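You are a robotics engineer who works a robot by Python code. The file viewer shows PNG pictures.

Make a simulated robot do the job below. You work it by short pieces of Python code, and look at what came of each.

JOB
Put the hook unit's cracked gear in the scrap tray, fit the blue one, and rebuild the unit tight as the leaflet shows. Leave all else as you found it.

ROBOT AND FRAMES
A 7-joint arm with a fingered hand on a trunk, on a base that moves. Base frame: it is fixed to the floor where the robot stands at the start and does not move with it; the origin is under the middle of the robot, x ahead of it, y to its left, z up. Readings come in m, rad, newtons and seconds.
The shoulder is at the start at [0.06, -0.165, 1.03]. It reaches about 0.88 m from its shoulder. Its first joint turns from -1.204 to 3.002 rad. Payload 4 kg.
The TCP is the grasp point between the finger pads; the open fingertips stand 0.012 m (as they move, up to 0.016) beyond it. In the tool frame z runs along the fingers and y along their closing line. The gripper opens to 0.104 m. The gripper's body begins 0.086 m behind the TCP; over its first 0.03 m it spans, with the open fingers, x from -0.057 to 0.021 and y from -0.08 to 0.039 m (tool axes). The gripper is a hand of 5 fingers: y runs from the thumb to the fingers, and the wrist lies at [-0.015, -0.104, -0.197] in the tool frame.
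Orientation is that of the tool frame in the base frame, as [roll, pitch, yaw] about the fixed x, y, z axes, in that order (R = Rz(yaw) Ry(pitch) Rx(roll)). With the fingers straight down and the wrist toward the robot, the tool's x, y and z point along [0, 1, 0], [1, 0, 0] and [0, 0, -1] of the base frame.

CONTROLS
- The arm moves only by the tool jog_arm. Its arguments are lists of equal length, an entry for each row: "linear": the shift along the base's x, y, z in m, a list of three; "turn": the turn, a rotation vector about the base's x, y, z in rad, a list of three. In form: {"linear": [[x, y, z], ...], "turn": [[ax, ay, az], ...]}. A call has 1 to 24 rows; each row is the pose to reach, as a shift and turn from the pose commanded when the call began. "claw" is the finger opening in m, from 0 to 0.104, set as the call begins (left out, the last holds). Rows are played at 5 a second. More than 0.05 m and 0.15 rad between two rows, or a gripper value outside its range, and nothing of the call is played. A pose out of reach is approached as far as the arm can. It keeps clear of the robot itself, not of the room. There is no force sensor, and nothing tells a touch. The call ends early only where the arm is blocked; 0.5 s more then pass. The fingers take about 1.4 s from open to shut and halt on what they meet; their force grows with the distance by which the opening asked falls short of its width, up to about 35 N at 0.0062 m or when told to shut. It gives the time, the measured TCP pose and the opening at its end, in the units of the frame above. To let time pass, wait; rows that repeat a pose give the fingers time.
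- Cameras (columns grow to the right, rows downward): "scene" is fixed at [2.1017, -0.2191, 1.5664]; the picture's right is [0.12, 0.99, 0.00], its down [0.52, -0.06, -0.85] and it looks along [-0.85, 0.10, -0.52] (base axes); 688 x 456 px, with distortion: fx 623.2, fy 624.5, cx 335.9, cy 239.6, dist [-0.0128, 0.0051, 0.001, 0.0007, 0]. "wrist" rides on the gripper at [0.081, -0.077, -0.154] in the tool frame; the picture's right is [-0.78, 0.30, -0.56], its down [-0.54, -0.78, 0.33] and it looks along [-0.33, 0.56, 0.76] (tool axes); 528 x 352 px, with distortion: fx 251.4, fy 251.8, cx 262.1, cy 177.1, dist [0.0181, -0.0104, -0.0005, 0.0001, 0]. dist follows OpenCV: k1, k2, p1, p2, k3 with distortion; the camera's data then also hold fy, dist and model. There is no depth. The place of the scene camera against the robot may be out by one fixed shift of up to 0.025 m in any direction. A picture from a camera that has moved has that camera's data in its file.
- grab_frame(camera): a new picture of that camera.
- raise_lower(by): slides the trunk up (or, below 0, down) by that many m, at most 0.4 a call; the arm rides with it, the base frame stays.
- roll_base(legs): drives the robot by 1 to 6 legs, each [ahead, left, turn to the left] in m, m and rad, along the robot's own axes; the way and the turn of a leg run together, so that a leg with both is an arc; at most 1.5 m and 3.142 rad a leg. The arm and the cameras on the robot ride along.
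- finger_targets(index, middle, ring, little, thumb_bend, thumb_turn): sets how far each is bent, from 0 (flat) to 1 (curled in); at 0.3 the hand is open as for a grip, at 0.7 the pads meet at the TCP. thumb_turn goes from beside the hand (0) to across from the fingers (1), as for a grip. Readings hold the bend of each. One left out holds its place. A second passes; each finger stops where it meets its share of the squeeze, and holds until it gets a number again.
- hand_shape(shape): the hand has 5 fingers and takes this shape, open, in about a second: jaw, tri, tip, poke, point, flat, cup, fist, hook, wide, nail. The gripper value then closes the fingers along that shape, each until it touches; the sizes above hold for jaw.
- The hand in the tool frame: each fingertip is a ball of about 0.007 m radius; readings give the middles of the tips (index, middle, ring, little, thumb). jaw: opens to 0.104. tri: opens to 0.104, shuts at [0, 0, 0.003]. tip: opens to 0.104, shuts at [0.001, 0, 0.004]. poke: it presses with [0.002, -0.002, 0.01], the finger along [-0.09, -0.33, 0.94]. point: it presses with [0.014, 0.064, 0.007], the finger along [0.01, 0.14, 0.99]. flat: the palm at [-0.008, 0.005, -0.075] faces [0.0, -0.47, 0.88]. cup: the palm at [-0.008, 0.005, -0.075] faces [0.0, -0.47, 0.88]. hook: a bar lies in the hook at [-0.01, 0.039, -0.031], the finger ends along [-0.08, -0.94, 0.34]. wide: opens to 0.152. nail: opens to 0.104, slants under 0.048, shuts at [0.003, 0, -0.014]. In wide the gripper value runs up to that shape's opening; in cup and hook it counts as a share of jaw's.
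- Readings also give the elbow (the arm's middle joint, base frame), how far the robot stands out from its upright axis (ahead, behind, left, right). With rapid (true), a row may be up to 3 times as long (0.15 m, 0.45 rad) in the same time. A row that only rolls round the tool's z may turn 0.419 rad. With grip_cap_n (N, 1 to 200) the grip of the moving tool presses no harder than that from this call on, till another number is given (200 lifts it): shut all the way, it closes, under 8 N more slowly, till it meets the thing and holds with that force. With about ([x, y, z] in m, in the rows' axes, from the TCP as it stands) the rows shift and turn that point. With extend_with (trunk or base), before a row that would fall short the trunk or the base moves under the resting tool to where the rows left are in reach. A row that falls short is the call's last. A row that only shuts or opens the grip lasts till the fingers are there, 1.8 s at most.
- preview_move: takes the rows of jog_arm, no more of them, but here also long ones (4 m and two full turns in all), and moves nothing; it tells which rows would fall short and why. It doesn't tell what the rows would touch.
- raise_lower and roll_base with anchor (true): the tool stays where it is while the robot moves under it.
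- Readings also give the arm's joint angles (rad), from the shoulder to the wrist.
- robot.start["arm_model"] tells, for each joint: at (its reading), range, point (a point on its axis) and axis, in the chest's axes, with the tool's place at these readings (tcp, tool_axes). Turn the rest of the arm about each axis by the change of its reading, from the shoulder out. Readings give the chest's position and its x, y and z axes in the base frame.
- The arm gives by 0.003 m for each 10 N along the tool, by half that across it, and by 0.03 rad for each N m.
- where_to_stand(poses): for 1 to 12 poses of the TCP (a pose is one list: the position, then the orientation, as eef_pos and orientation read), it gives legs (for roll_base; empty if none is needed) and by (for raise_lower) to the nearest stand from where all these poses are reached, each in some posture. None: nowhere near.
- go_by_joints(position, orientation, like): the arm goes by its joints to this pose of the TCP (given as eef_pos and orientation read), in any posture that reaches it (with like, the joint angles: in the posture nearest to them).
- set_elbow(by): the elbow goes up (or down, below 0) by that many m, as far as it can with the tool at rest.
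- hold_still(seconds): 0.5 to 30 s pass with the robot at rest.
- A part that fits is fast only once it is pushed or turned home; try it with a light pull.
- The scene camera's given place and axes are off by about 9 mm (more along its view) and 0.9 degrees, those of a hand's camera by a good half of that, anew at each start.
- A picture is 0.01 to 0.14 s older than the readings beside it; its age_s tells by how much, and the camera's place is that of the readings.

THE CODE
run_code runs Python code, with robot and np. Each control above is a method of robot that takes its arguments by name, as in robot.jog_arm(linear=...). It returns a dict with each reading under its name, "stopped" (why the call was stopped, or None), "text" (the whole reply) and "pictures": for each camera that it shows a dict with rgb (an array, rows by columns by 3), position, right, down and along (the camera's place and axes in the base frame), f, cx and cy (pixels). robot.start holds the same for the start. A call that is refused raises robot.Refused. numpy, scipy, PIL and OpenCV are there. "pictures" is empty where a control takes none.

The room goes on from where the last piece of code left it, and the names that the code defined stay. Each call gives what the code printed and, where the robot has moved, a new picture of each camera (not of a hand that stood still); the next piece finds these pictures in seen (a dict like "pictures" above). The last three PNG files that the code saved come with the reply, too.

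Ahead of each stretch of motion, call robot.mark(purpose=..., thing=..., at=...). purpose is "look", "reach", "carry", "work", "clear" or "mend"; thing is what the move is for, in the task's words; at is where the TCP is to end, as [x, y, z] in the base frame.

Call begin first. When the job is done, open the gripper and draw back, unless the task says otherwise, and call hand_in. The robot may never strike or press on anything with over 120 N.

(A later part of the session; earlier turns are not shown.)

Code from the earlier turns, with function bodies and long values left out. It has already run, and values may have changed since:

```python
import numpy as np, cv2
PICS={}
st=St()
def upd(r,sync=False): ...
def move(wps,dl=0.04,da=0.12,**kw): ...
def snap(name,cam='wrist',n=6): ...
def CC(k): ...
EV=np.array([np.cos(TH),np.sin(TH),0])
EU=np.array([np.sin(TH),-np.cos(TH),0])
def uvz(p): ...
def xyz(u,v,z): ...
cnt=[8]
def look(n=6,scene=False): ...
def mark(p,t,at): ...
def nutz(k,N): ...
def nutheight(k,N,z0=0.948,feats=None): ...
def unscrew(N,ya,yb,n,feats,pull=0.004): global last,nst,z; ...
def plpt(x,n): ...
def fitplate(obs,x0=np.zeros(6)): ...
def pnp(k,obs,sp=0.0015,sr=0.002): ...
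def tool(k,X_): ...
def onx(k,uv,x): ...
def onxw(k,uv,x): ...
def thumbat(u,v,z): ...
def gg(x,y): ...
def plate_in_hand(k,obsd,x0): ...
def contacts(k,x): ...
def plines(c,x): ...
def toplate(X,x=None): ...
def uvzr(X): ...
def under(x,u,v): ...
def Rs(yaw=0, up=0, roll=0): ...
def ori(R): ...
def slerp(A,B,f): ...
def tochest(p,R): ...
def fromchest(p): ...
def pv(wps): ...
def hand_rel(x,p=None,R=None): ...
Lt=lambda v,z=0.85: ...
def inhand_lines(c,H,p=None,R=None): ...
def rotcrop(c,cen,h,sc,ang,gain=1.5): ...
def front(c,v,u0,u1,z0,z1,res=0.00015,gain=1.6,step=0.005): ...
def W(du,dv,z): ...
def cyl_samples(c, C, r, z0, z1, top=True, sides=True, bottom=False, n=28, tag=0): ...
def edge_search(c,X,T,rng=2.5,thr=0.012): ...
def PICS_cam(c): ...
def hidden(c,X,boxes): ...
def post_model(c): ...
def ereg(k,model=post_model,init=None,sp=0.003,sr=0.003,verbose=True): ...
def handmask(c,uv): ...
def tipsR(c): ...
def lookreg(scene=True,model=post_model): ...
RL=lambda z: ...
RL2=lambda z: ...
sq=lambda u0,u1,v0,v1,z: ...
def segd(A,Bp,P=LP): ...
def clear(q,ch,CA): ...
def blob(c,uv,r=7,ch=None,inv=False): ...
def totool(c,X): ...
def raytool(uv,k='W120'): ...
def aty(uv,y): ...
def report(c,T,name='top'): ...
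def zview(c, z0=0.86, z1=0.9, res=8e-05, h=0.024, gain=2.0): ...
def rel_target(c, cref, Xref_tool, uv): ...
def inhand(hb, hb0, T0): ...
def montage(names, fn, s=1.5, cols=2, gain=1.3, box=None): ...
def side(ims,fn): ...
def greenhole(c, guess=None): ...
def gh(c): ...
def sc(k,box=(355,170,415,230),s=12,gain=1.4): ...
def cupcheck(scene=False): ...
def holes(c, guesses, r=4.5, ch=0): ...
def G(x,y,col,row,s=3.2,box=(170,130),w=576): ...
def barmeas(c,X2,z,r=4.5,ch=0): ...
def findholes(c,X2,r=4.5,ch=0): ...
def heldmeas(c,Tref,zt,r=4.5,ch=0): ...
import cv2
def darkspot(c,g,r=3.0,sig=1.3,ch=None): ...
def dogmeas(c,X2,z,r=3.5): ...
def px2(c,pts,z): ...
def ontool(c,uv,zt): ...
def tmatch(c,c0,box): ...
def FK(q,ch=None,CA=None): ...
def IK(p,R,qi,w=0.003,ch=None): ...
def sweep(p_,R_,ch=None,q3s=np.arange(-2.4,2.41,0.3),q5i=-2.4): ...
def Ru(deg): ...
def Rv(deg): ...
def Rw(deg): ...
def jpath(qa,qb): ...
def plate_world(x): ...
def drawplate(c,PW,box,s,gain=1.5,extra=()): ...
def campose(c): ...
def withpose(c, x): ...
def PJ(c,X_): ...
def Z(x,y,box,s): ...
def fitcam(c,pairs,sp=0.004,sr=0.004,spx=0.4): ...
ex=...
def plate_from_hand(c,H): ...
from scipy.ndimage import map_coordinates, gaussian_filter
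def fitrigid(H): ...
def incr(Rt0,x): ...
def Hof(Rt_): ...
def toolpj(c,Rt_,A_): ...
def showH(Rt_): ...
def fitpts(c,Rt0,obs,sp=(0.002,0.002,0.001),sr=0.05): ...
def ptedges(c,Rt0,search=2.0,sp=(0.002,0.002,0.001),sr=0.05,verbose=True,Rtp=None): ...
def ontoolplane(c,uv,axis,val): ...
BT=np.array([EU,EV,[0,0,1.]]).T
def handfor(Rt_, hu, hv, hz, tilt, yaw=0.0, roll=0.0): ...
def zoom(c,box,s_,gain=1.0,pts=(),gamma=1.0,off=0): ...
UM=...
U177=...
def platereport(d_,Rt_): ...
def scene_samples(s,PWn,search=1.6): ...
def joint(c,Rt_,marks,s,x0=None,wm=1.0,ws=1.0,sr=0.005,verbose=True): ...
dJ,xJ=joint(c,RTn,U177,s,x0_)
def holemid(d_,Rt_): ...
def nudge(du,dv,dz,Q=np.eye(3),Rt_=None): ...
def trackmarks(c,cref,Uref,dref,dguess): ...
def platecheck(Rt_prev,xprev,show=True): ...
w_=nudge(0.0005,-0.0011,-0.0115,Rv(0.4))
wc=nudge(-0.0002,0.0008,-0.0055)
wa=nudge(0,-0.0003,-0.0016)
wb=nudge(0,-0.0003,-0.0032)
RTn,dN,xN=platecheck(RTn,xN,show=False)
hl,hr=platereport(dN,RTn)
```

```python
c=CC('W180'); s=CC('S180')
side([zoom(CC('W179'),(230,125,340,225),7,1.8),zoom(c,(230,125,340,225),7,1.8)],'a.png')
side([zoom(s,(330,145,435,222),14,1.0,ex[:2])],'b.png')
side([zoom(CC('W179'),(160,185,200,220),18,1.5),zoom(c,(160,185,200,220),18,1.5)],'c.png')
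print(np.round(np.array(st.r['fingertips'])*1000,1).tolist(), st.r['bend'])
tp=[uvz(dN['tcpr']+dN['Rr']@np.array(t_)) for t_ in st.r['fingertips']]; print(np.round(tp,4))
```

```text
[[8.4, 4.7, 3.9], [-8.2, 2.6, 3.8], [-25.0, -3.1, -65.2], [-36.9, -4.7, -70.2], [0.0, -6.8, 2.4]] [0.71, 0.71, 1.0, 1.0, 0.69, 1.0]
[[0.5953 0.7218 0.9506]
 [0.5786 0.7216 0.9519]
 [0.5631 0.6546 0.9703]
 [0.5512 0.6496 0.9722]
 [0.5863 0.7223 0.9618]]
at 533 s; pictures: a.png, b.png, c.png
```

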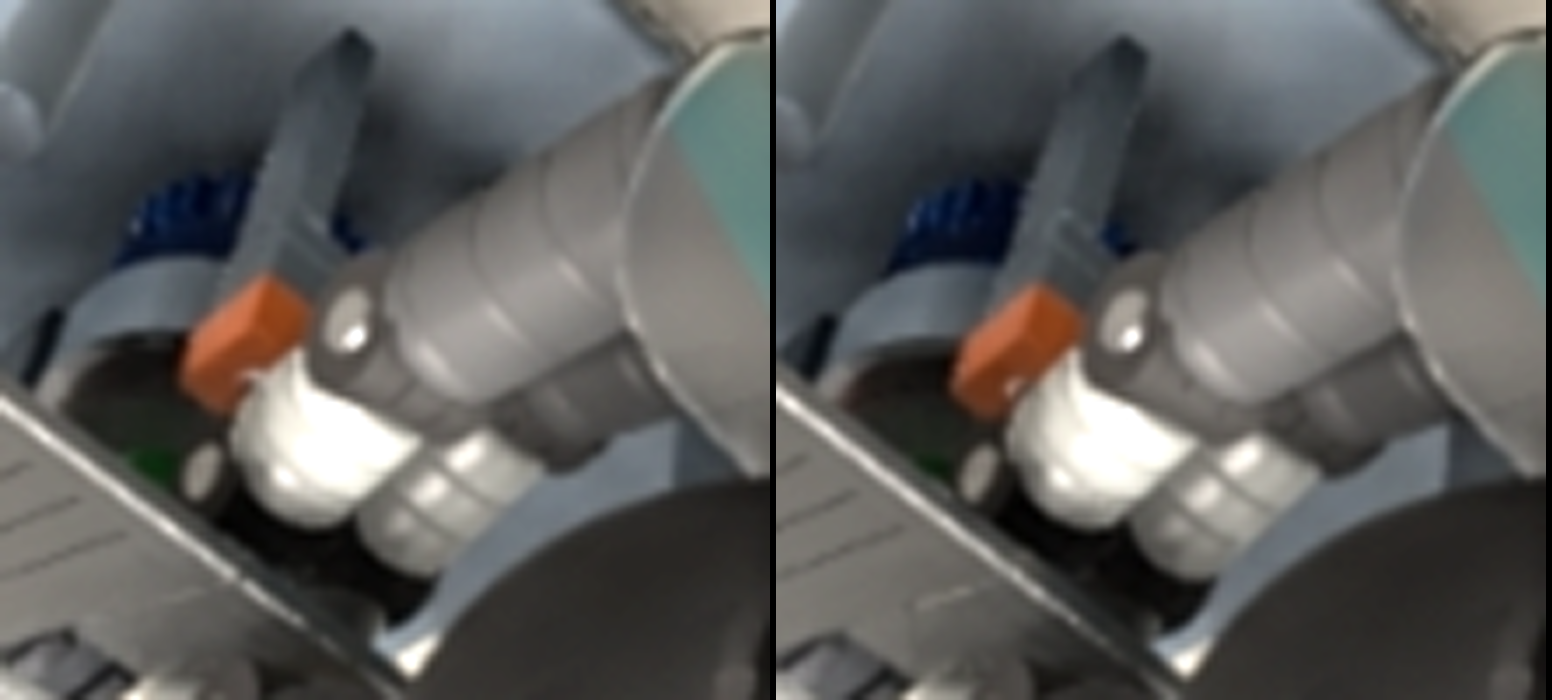

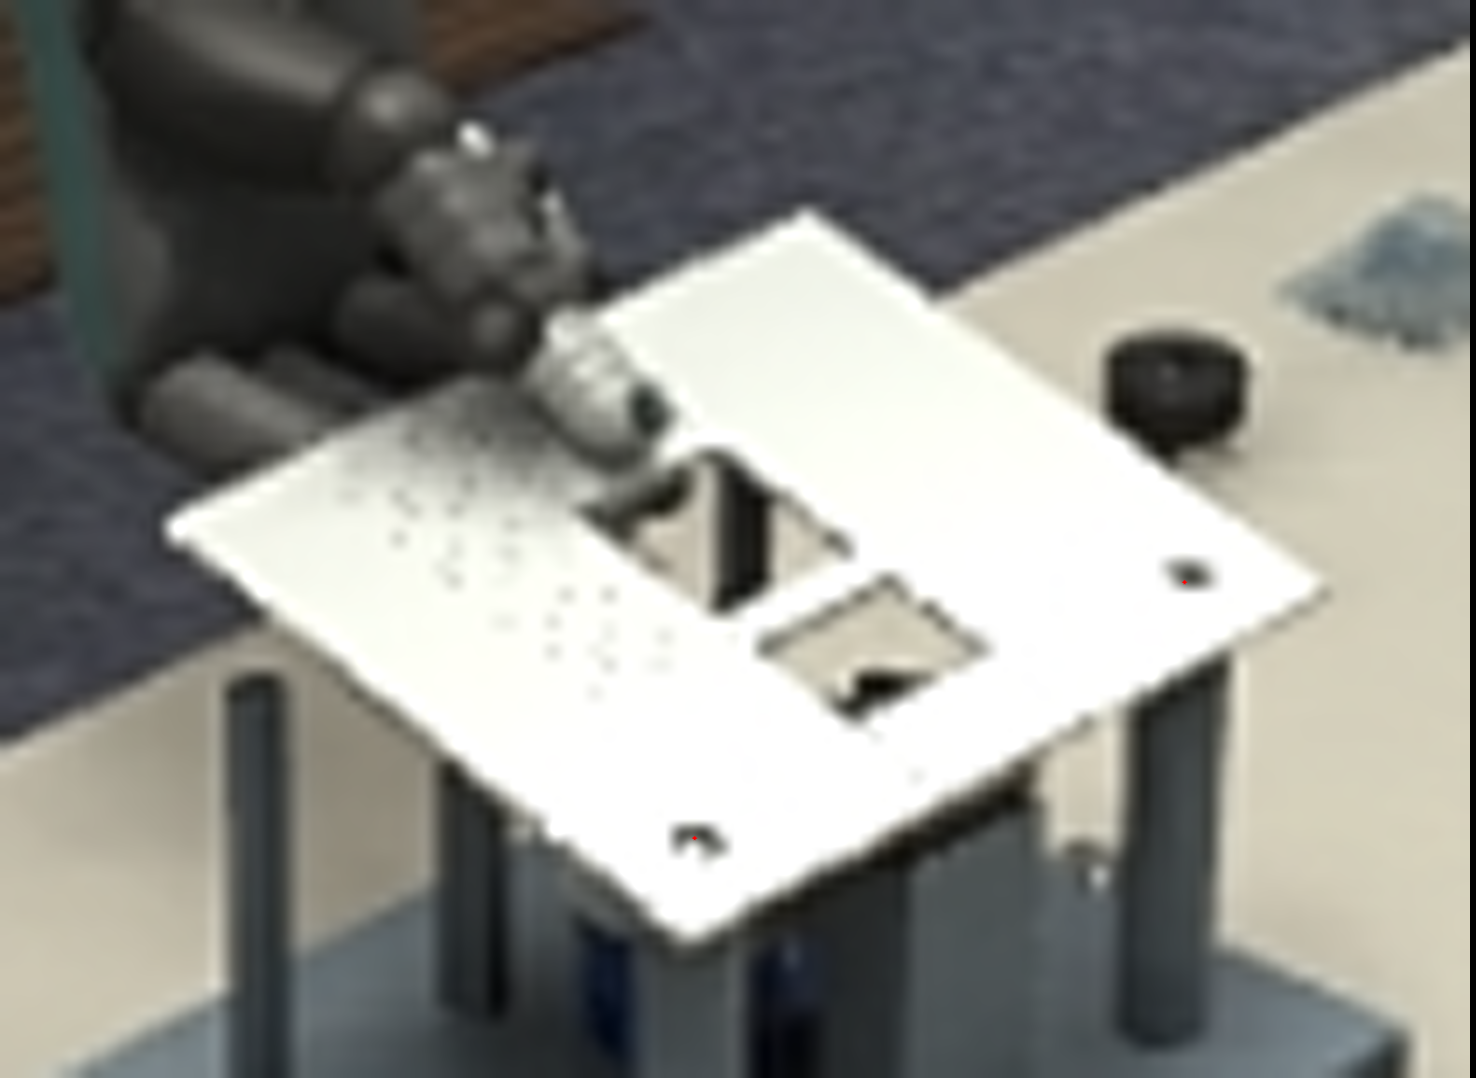

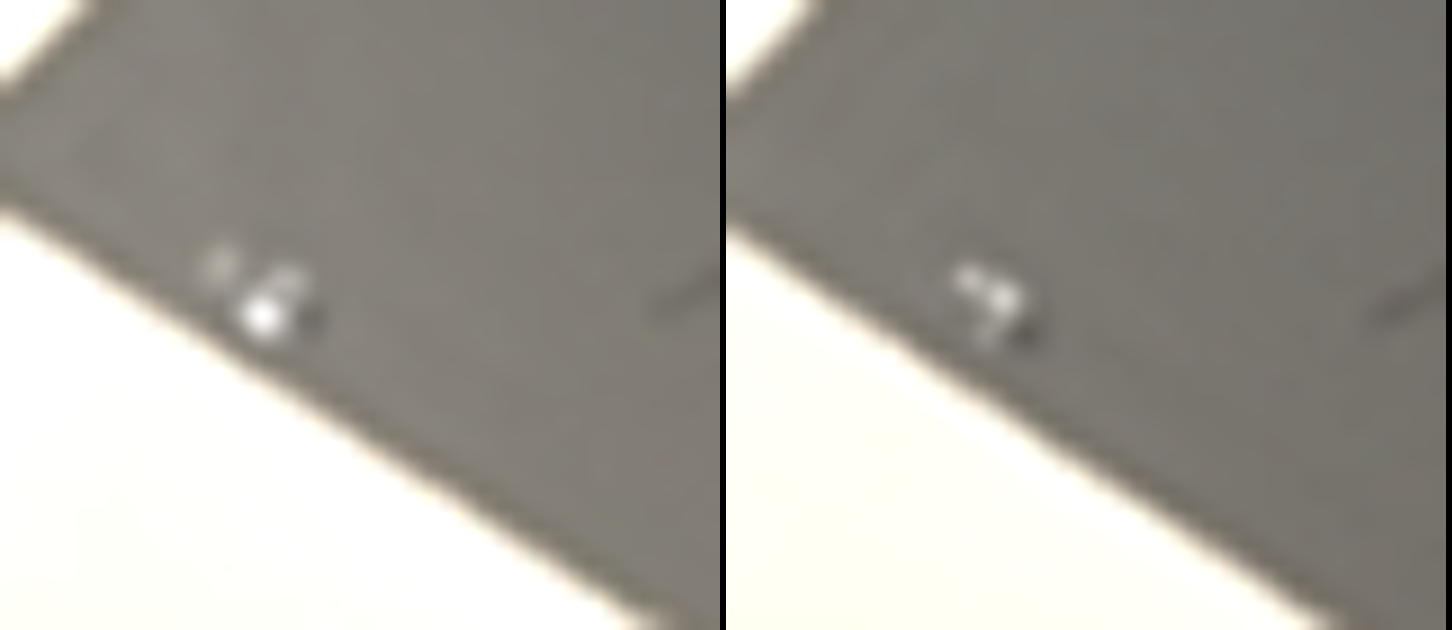

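```python
RTx=RTn
wa=nudge(0,-0.0001,0.0013,Ru(-1.1)); wb=nudge(0,-0.0003,0.0008,Ru(-2.2)); wc=nudge(0,-0.0004,-0.0001,Ru(-3.3))
for w_ in (wa,wb,wc): print(np.round(uvz(w_[0]),4))
r=move([wa,wb,wc])
print(np.round(np.array(st.r['fingertips'])*1000,1).tolist())
RTn,dN,xN=platecheck(RTn,xN)
```

```text
[0.5888 0.7187 0.9574]
[0.5888 0.7188 0.9583]
[0.5888 0.7191 0.9588]
t 533.6 stop None pos [0.9299, -0.0166, 0.9584] err mm [ 0.6  0.1 -0.4] rot err [ 0.003 -0.    -0.001] gap 0.0002 q [0.81, 1.016, -1.407, 1.789, 0.368, -0.857, -1.967] elbow [0.7552, -0.3952, 1.2382] chest [0.321, -0.1789, 1.3716]
[[8.7, 5.9, 2.8], [-7.5, 4.5, 3.7], [-25.0, -3.1, -65.2], [-36.9, -4.7, -70.2], [0.0, -6.8, 2.4]]
W181 cmd [0.5888 0.7191 0.9588] eef-cmd [ 0.4  0.5 -0.4] cam-cmd [-1.5  2.4 -0.1] rot [3. 3. 1.] gap 0.0002 tips [0.0087, 0.0059, 0.0028] [0.0, -0.0068, 0.0024]
{'cFLcFR': (40, -0.04), 'cFLcNL': (23, 0.05), 'cFRcNR': (24, 0.08), 'cNRcNL': (33, -0.02)} mad 0.06
roll(right down) 2.96 droop 3.35 yaw -1.35 origin [ 0.5 -4.2  0.8] hL [-53.9  -2.7  76.7] hR [58.1  3.1 74.1]
['screw', 'baseFR', 'baseNR', 'tab1', 'barBR']
tcp [0.5867 0.7198 0.9567] dx [-0.6 -1.7 -2.   1.3 -0.7  0.9] sd [0.5 0.9 1.1 4.1 4.3 3.7] res [[0.2, -1.8], [0.1, 1.3], [-0.0, 0.6], [-0.3, -0.3], [0.1, -0.1]]
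hL [0.5315 0.793  0.9369] err [0.5 1.3] hR [0.6437 0.7924 0.9379] err [0.5 0.6] tilt 18.1
scene
hL [0.5332 0.7933 0.9377] err [2.2 1.6] hR [0.6454 0.793  0.9379] err [2.2 1.2] tilt 18.1
joint
tcp [0.5876 0.7195 0.9564] x [ 0.3 -1.9 -2.3  4.5  6.1  2.6  0.1] marks [[0.0, -1.5], [-0.0, 1.5], [0.1, 1.0], [-0.4, 0.0], [0.5, 0.8]]
{'cFLcFR': -0.14, 'cFRcNR': -0.09, 'cNLcFL': 0.01, 'cNRcNL': -0.09, 'sFLsFR': -0.04, 'sFRsNR': 0.18, 'sNLsFL': 0.09, 'sNRsNL': 0.43, 'wFLwFR': 0.11, 'wFRwNR': 0.16, 'wNLwFL': -0.11, 'wNRwNL': -0.16}
hL [0.5322 0.7927 0.9371] err [1.2 1. ] hR [0.6444 0.7924 0.9374] err [1.2 0.6] tilt 17.9
at 534 s; pictures: scene, wrist, a.png, b.png
```

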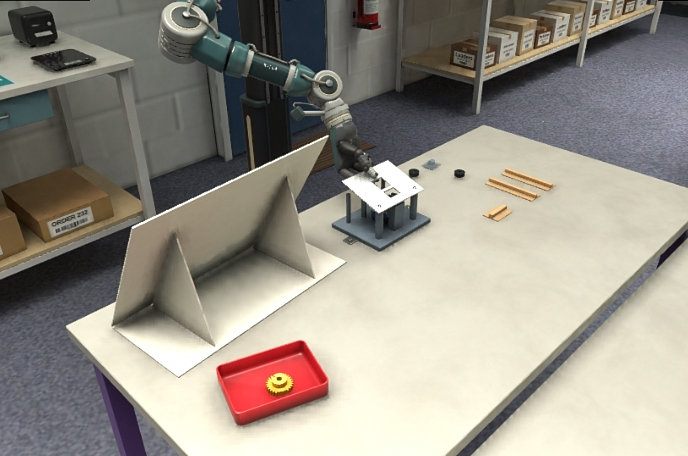

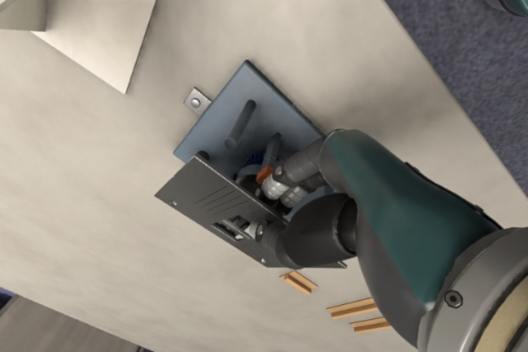

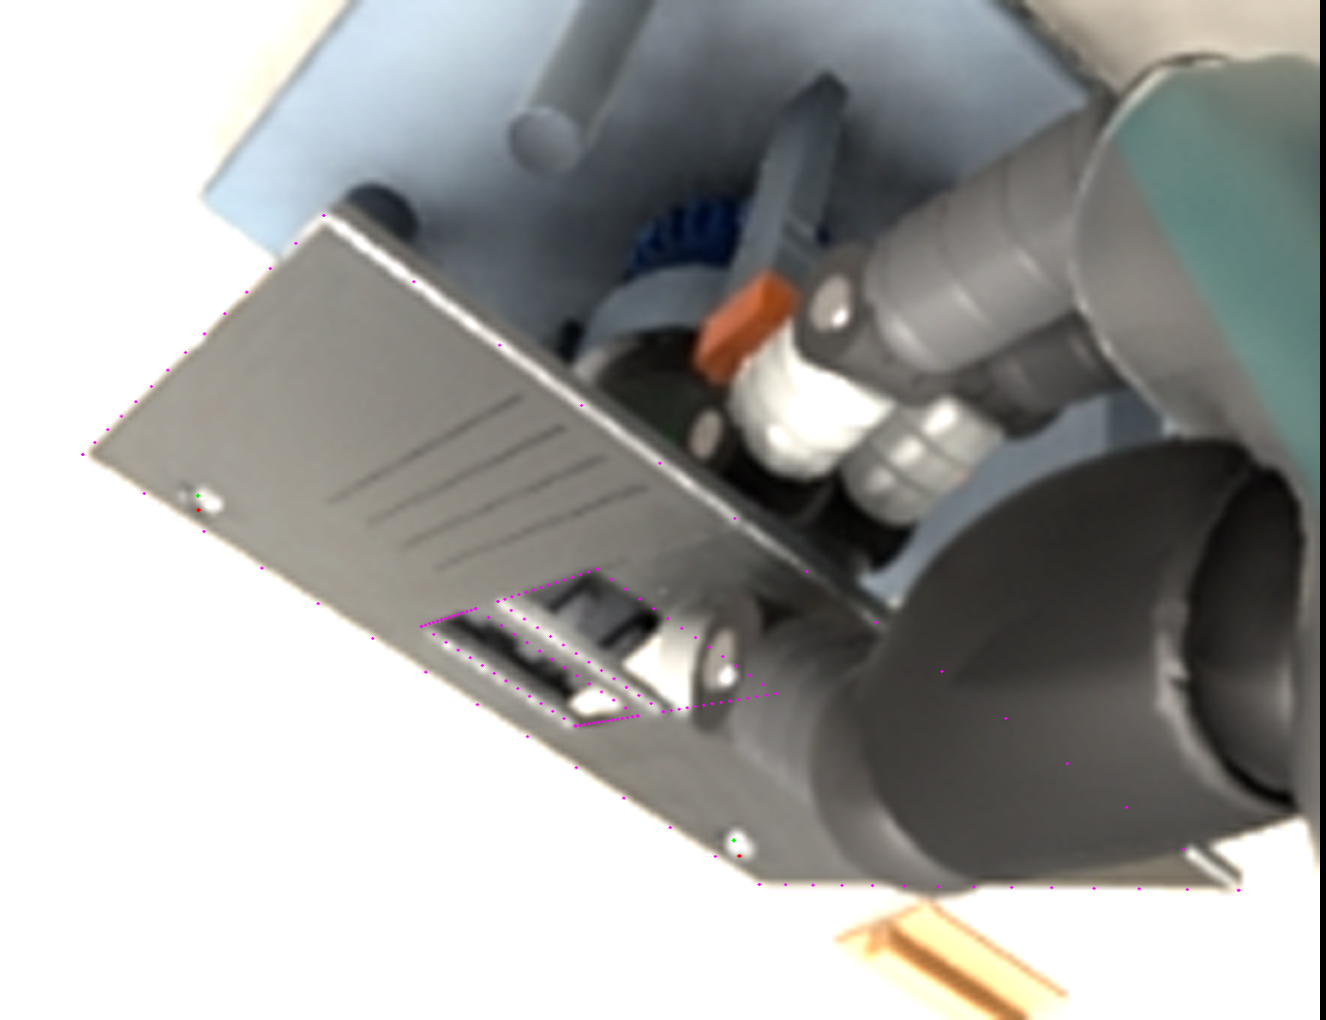

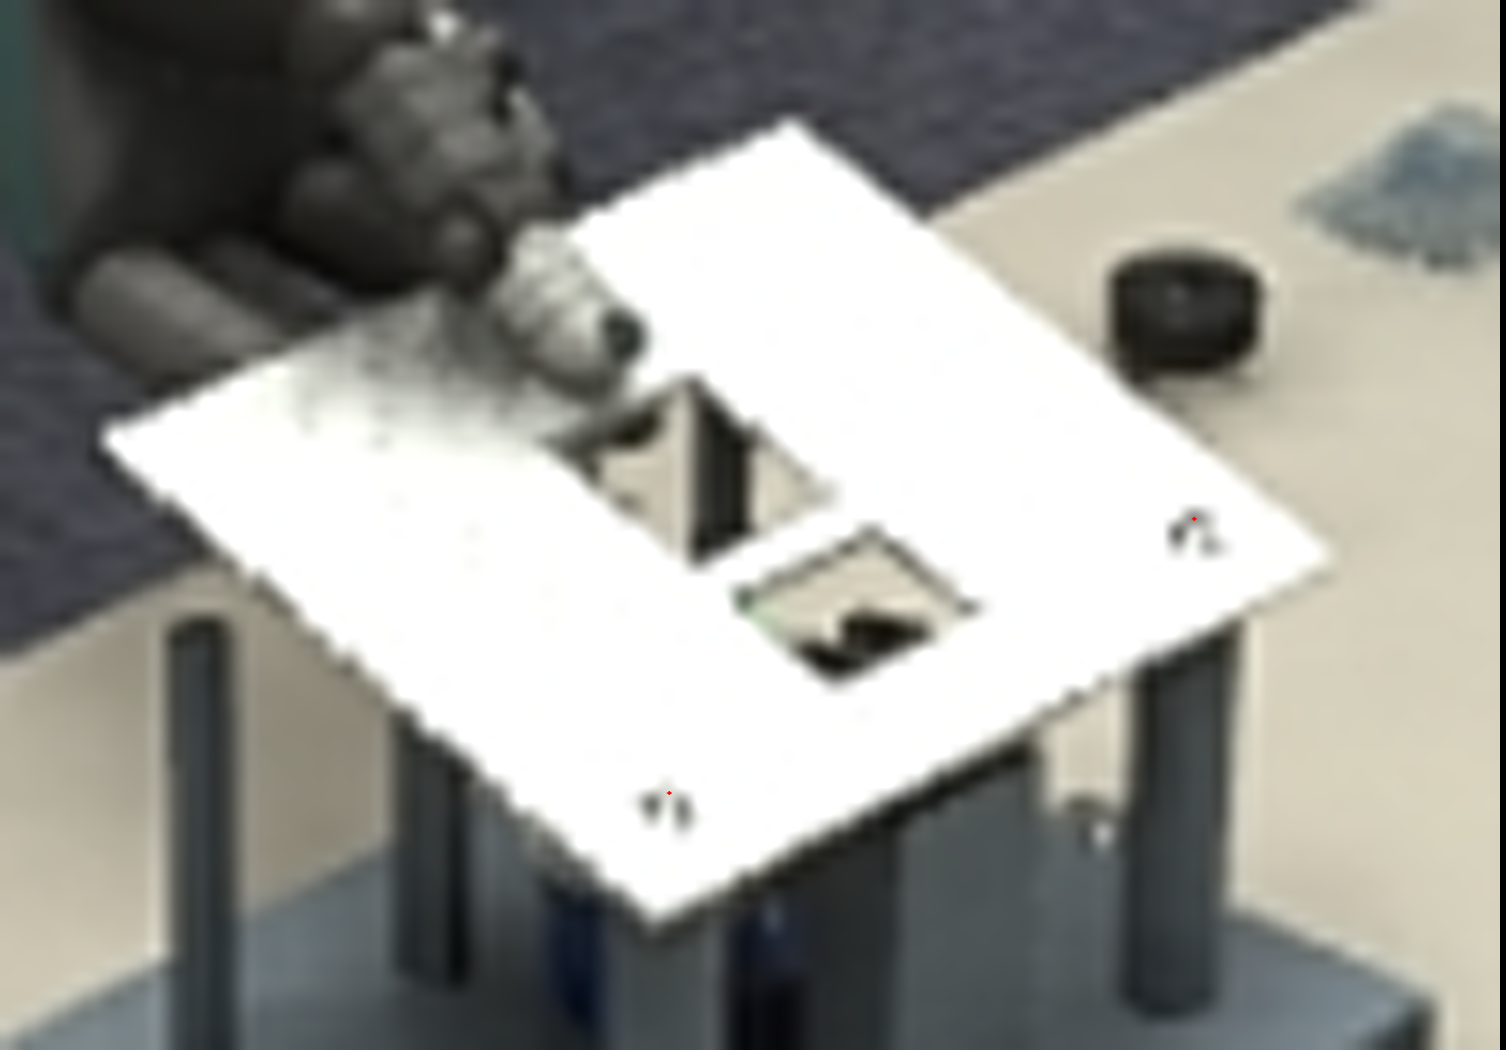

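```python
r=move([nudge(-0.0008,-0.0002,0.0005)])
r=robot.finger_targets(thumb_bend=0.56); upd(r,False)
print(r['bend'], np.round(np.array(r['fingertips'])*1000,1).tolist())
RTn,dN,xN=platecheck(RTn,xN)
tp=[uvz(dN['tcpr']+dN['Rr']@np.array(t_)) for t_ in st.r['fingertips']]; print(np.round(tp,4))
```

```text
t 533.9 stop None pos [0.9295, -0.0161, 0.9588] err mm [ 0.9  0.  -0.5] rot err [0.    0.004 0.002] gap 0.0002 q [0.812, 1.016, -1.408, 1.791, 0.375, -0.86, -1.97] elbow [0.7536, -0.3956, 1.2345] chest [0.3213, -0.1788, 1.3716]
[0.7, 0.7, 1.0, 1.0, 0.58, 1.0] [[9.9, 5.3, 4.0], [-8.7, 4.6, 5.3], [-25.0, -3.1, -65.2], [-35.5, -4.9, -71.0], [-0.4, -23.7, 1.8]]
W182 cmd [0.588  0.7189 0.9593] eef-cmd [ 1.2 -0.   0.7] cam-cmd [-1.7  1.4  1.2] rot [1. 4. 3.] gap 0.0168 tips [0.0099, 0.0053, 0.004] [-0.0004, -0.0237, 0.0018]
{'cFLcFR': (33, 0.01), 'cFRcNR': (24, -0.0), 'cNRcNL': (8, 0.06)} mad 0.08
roll(right down) 3.19 droop 3.41 yaw -1.54 origin [ 0.4 -3.7 -0.4] hL [-53.7  -2.4  75.7] hR [58.2  3.9 72.8]
['postF', 'screw', 'baseFR', 'baseNR', 'tab1', 'barBR']
tcp [0.5861 0.7189 0.9581] dx [-0.2 -1.4 -2.3  1.3  2.5 -0.6] sd [0.4 0.9 1.2 3.7 4.  3.6] res [[-0.1, -0.1], [0.1, -1.5], [0.1, 1.5], [0.3, 1.0], [-0.3, -0.2], [0.0, -0.1]]
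hL [0.531  0.7909 0.9384] err [ 0.  -0.8] hR [0.6432 0.79   0.9386] err [ 0.  -1.8] tilt 18.2
scene
hL [0.5324 0.7938 0.9383] err [1.4 2.1] hR [0.6446 0.7932 0.938 ] err [1.4 1.4] tilt 18.9
joint
tcp [0.5859 0.7203 0.9571] x [-0.5  0.1 -3.4 -4.4  3.1 -1.3  0.2] marks [[0.2, -0.7], [-0.2, -1.8], [-0.4, 1.7], [0.3, 0.3], [-0.7, -0.5], [0.4, -0.2]]
{'cFLcFR': -0.39, 'cFRcNR': 0.08, 'cNLcFL': -0.09, 'cNRcNL': -0.39, 'sFLsFR': 0.39, 'sFRsNR': 0.13, 'sNLsFL': 0.24, 'sNRsNL': 0.41, 'wFLwFR': 0.14, 'wFRwNR': 0.16, 'wNLwFL': 0.19, 'wNRwNL': 0.29}
hL [0.5308 0.7923 0.9369] err [-0.2  0.6] hR [0.643  0.7913 0.9371] err [-0.2 -0.5] tilt 18.5
[[0.596  0.7231 0.9514]
 [0.5773 0.724  0.9508]
 [0.5618 0.6575 0.9759]
 [0.5513 0.652  0.9787]
 [0.5841 0.7282 0.9794]]
at 535 s; pictures: scene, wrist, a.png, b.png
```

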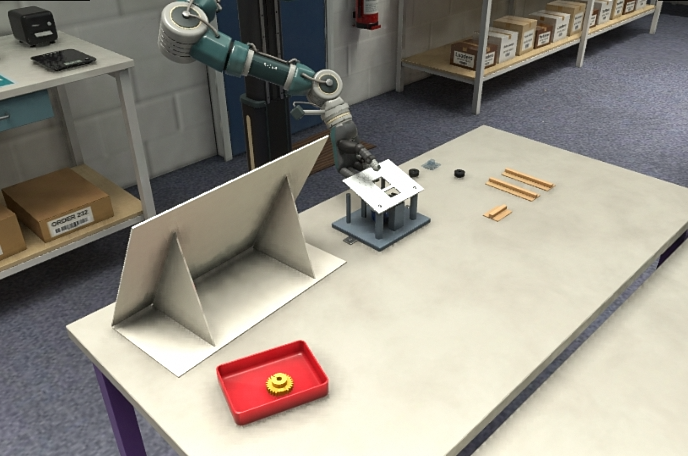

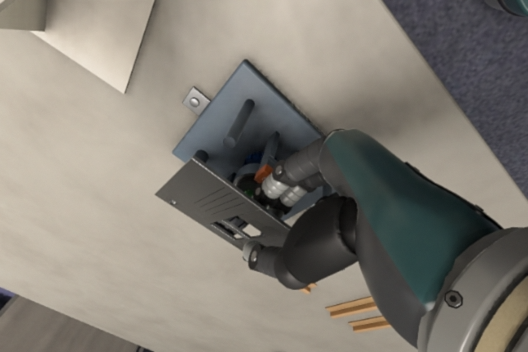

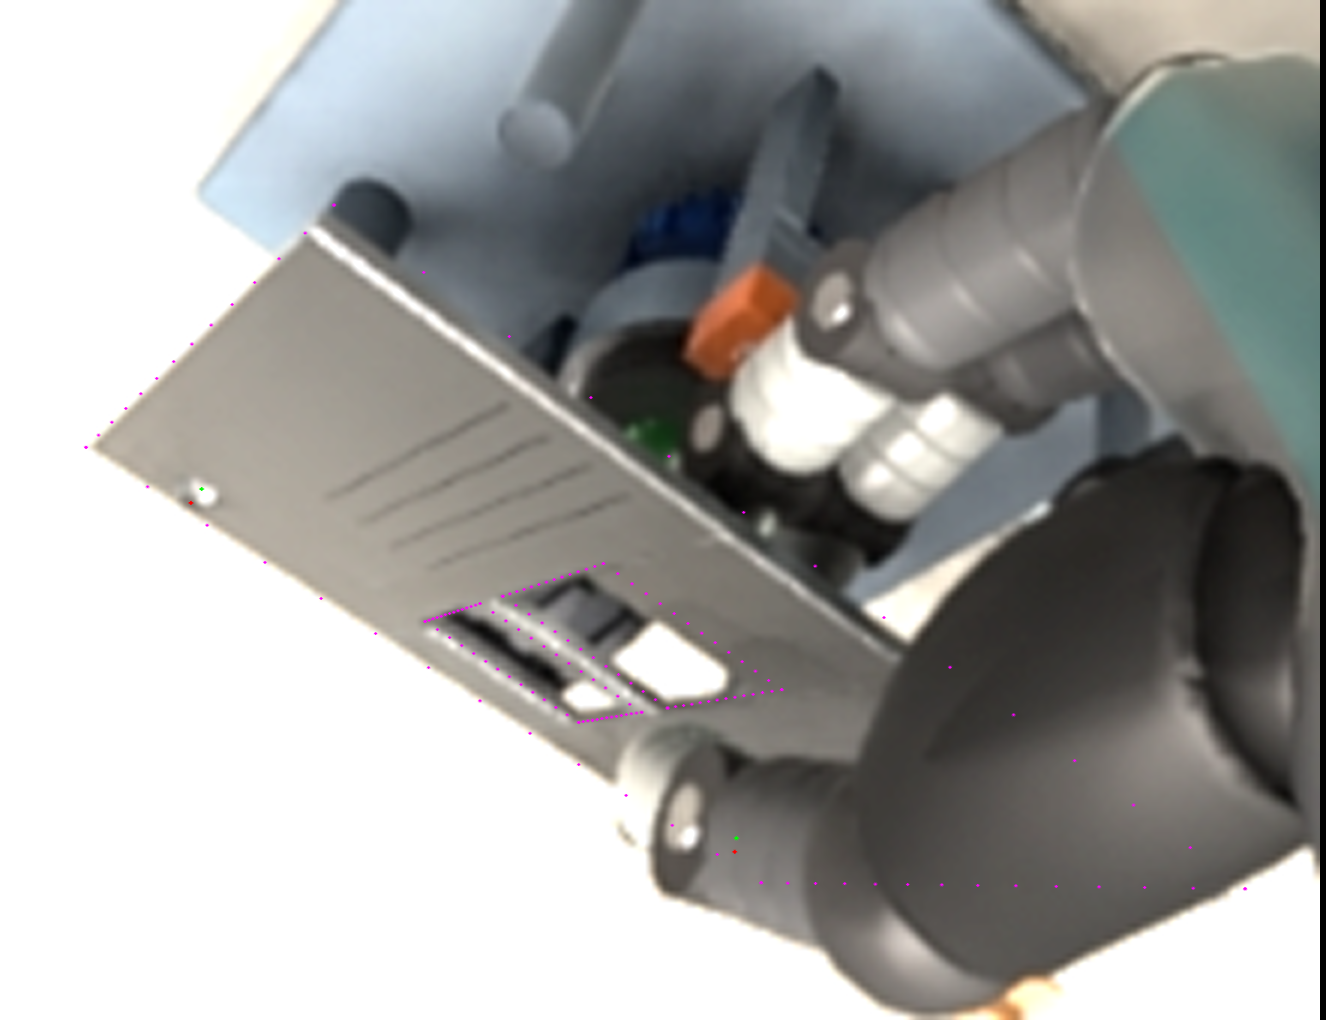

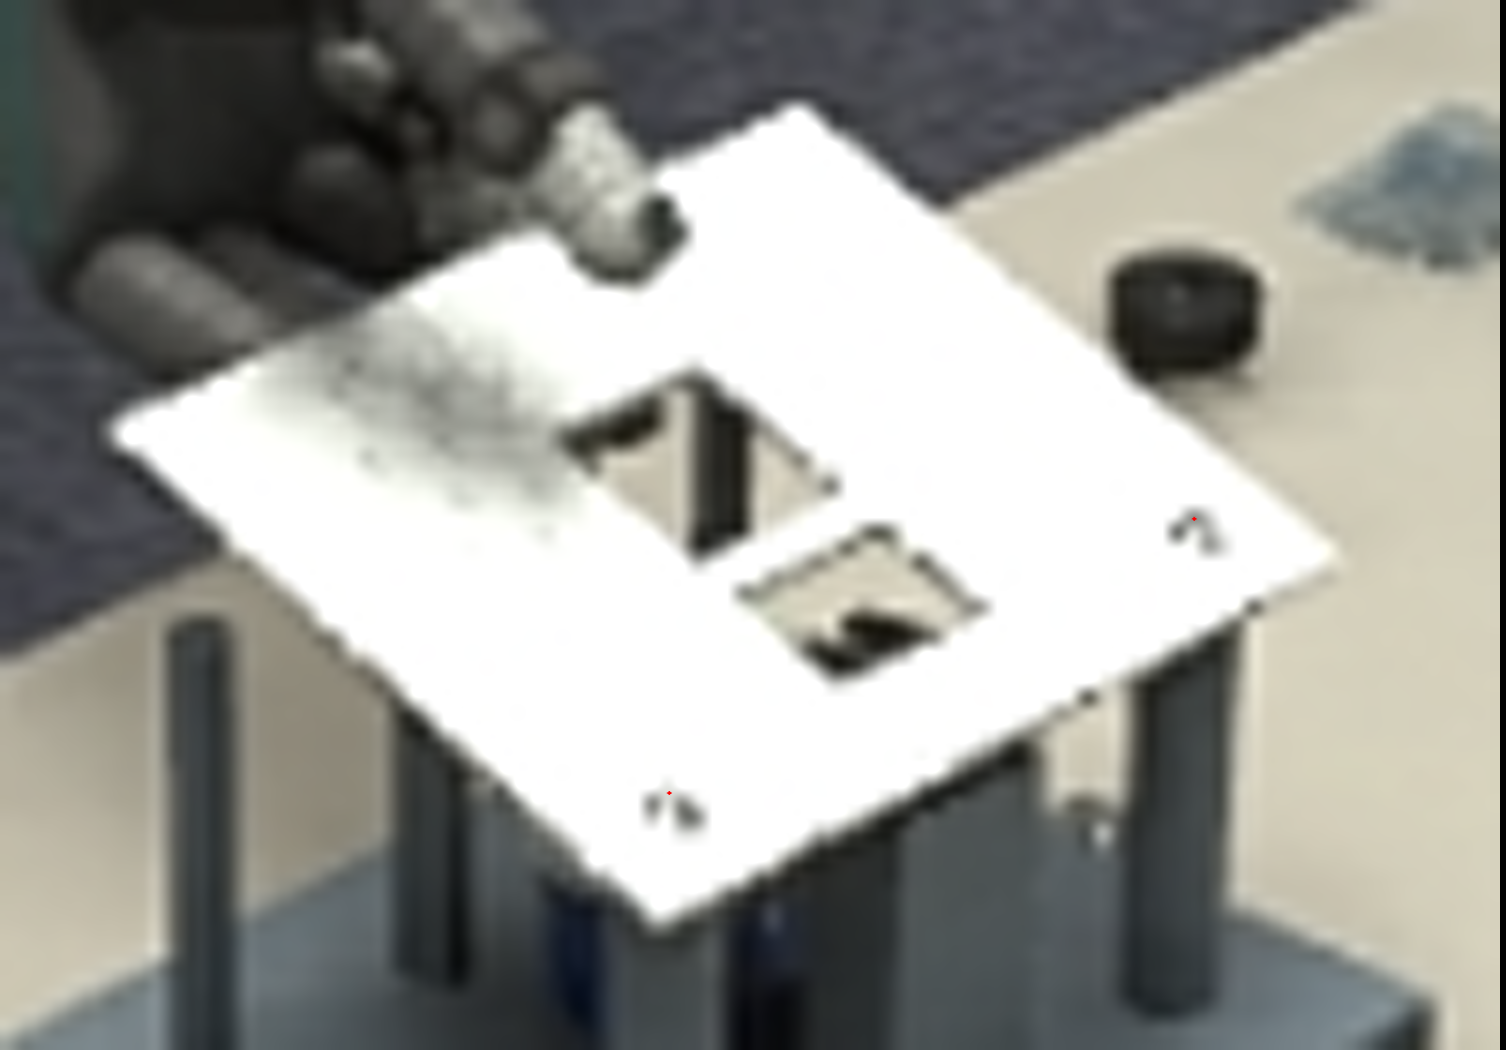

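```python
Rh=st.R.copy(); uh=0.5878
def tipat(v,z): return (xyz(uh,v-0.0039,z+0.008),Rh)
wps=[tipat(0.713,0.9516),tipat(0.703,0.9500),tipat(0.698,0.942),tipat(0.6955,0.934)]
print(pv(wps+[tipat(0.694,0.922),tipat(0.65,0.92)]))
r=move(wps,dl=0.0055)
print(np.round(np.array(r['fingertips'])*1000,1).tolist())
c=look(n=10,scene=False); k=cnt[0]; c=CC('W%d'%k); snap('S%d'%k,'scene',14); s=CC('S%d'%k)
side([zoom(c,(140,120,360,290),6,1.8)],'a.png')
side([zoom(s,(325,152,435,222),14,1.0,ex[:2])],'b.png')
mk=trackmarks(c,CC('W177'),U177,dJ,withpose(c,xN[:6])); print(list(mk))
d1=fitcam(c,[(UM[n],mk[n]) for n in mk],sr=0.005)
print(np.round([uvz(d1['tcpr']+d1['Rr']@np.array(t_)) for t_ in st.r['fingertips']],4))
```

```text
every row is in reach
t 537.2 stop None pos [0.9078, -0.0325, 0.9421] err mm [0.8 0.4 0.1] rot err [ 0.003 -0.001 -0.001] gap 0.0168 q [0.744, 1.038, -1.412, 1.829, 0.279, -0.853, -1.897] elbow [0.7443, -0.409, 1.2346] chest [0.3208, -0.1796, 1.3719]
[[9.9, 5.3, 4.0], [-8.7, 4.6, 5.3], [-25.0, -3.1, -65.2], [-35.5, -4.9, -71.0], [-0.4, -23.7, 1.8]]
W183 cmd [0.5878 0.6916 0.942 ] eef-cmd [0.2 0.8 0.1] cam-cmd [-0.7  3.   0.2] rot [-0.  3.  2.] gap 0.0168 tips [0.0099, 0.0053, 0.004] [-0.0004, -0.0237, 0.0018]
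['screw', 'baseFR', 'baseNR']
tcp [0.5861 0.6938 0.9407] dx [-1.  -0.8 -1.5 -0.2  0.8  1.6] sd [0.5 1.1 1.8 4.8 5.  3.6] res [[0.2, -2.5], [0.0, 0.4], [-0.2, 0.1]]
[[0.5962 0.6966 0.9351]
 [0.5776 0.6974 0.9345]
 [0.5621 0.6308 0.9591]
 [0.5516 0.6253 0.9618]
 [0.5843 0.7015 0.9631]]
at 537 s; pictures: scene, wrist, a.png, b.png
```

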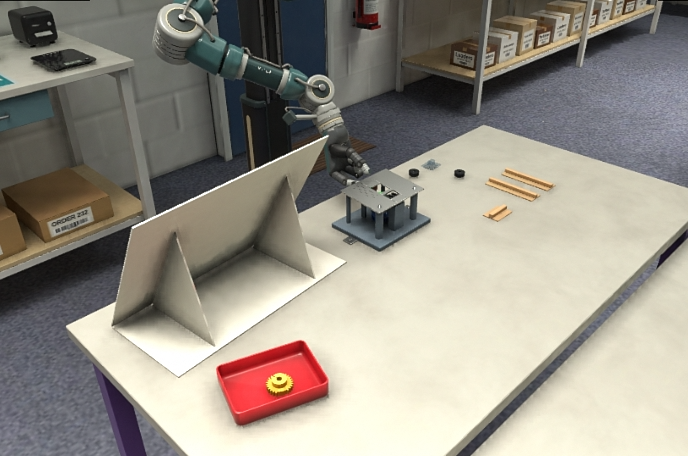

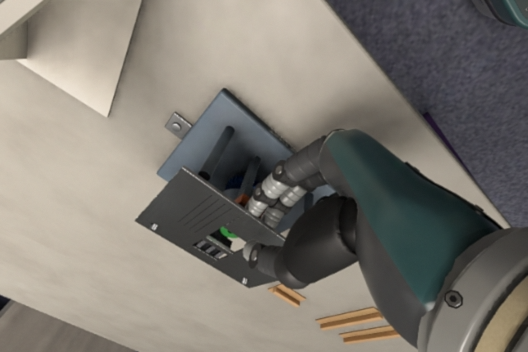

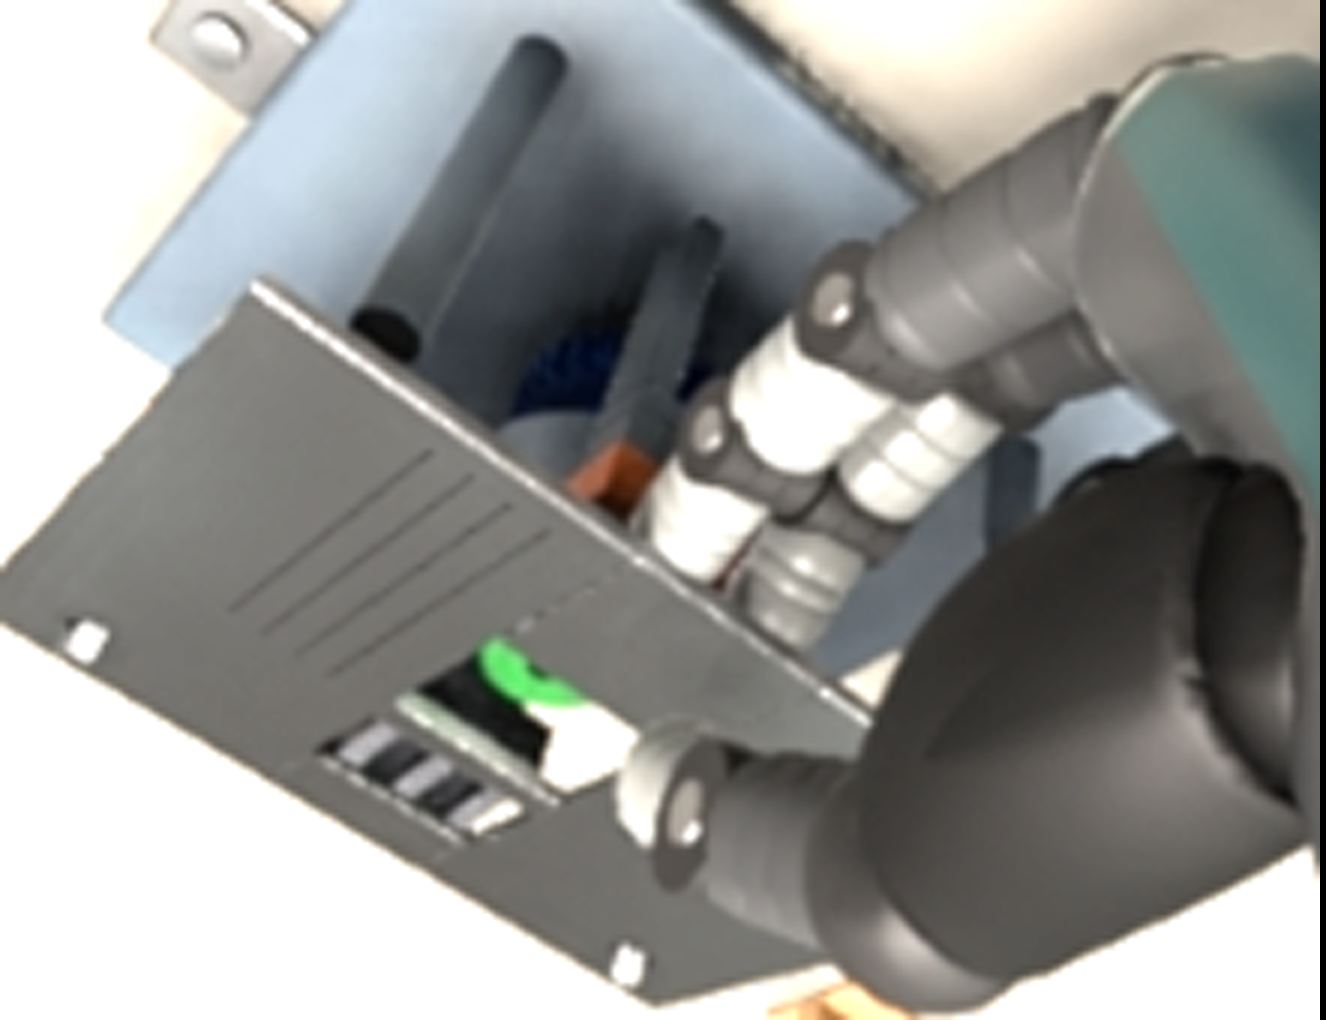

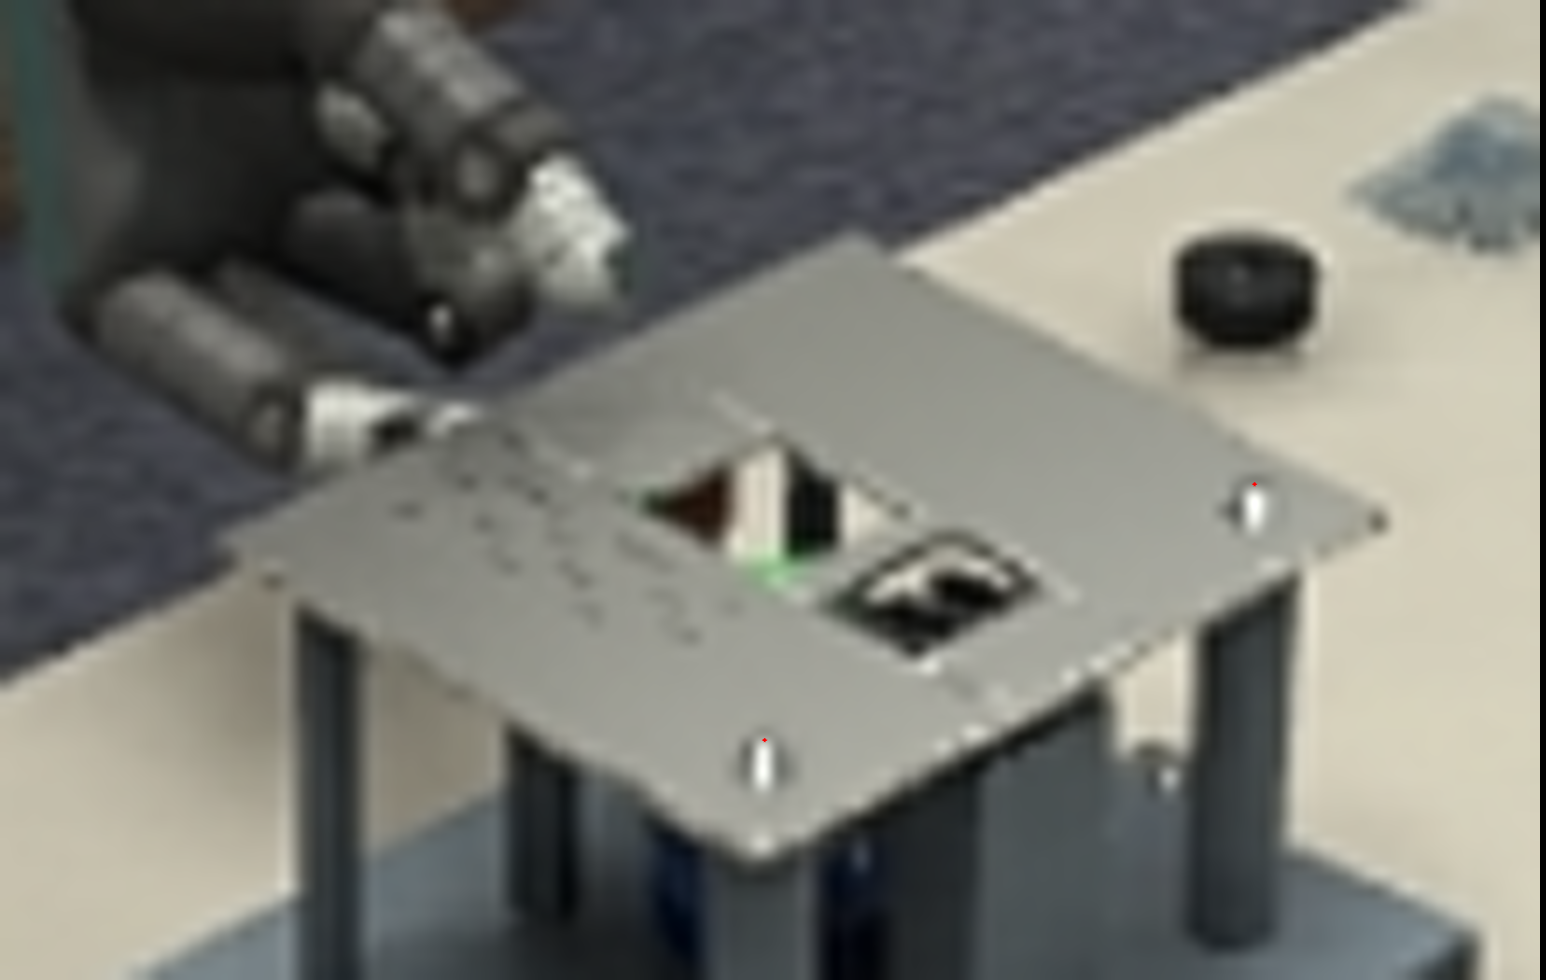

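```python
r=move([tipat(0.6940,0.930),tipat(0.6930,0.926),tipat(0.6925,0.9225)],dl=0.0045)
c=look(n=8,scene=False)
side([zoom(CC('W%d'%cnt[0]),(120,130,340,305),6,1.8)],'c.png')
mark('clear','steel cover plate',tipat(0.655,0.925)[0])
r=move([tipat(0.684,0.9215),tipat(0.655,0.925)],dl=0.015)
c=look(n=10,scene=False); k=cnt[0]; c=CC('W%d'%k); snap('S%d'%k,'scene',14); s=CC('S%d'%k)
side([zoom(c,(100,130,320,300),6,1.8)],'a.png')
print([k for k in PICS if k[0]=='S'][:40])
side([drawplate(s,plate_world(np.zeros(6)),(325,165,435,235),14,1.0,ex[:2])],'b.png')
```

```text
t 538.2 stop None pos [0.9032, -0.034, 0.9326] err mm [-1.5  0.7  2.1] rot err [0.005 0.    0.003] gap 0.0164 q [0.721, 1.026, -1.414, 1.813, 0.248, -0.841, -1.876] elbow [0.7454, -0.4064, 1.2297] chest [0.3206, -0.1797, 1.3719]
W184 cmd [0.5878 0.6886 0.9305] eef-cmd [-1.5 -0.7  2.1] cam-cmd [-2.4  1.9  0.4] rot [3. 4. 2.] gap 0.0164 tips [0.0099, 0.0053, 0.004] [-0.0004, -0.0237, 0.0018]
t 539.3 stop None pos [0.8755, -0.0591, 0.9324] err mm [ 0.2 -1.1 -0.6] rot err [0.004 0.001 0.003] gap 0.0173 q [0.656, 1.089, -1.415, 1.922, 0.164, -0.873, -1.805] elbow [0.7353, -0.4274, 1.2351] chest [0.3199, -0.1803, 1.3717]
W185 cmd [0.5878 0.6511 0.933 ] eef-cmd [ 1.  -0.5 -0.6] cam-cmd [-2.2  2.9 -0.5] rot [2. 4. 2.] gap 0.0173 tips [0.0108, 0.0044, 0.003] [-0.0021, -0.0262, 0.0033]
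['S1', 'S2', 'S4', 'S5', 'S6', 'S8', 'S9', 'S11', 'S12', 'S13', 'S14', 'S16', 'S17', 'S18', 'S19', 'S20', 'S22', 'S24', 'S28', 'S29', 'S32', 'S33', 'S34', 'S35', 'S37', 'S39', 'S47', 'S49', 'S50', 'S52', 'S53', 'S54', 'S55', 'S56', 'S57', 'S58', 'S59', 'S61', 'S62', 'S63']
at 539 s; pictures: scene, wrist, c.png, a.png, b.png
```

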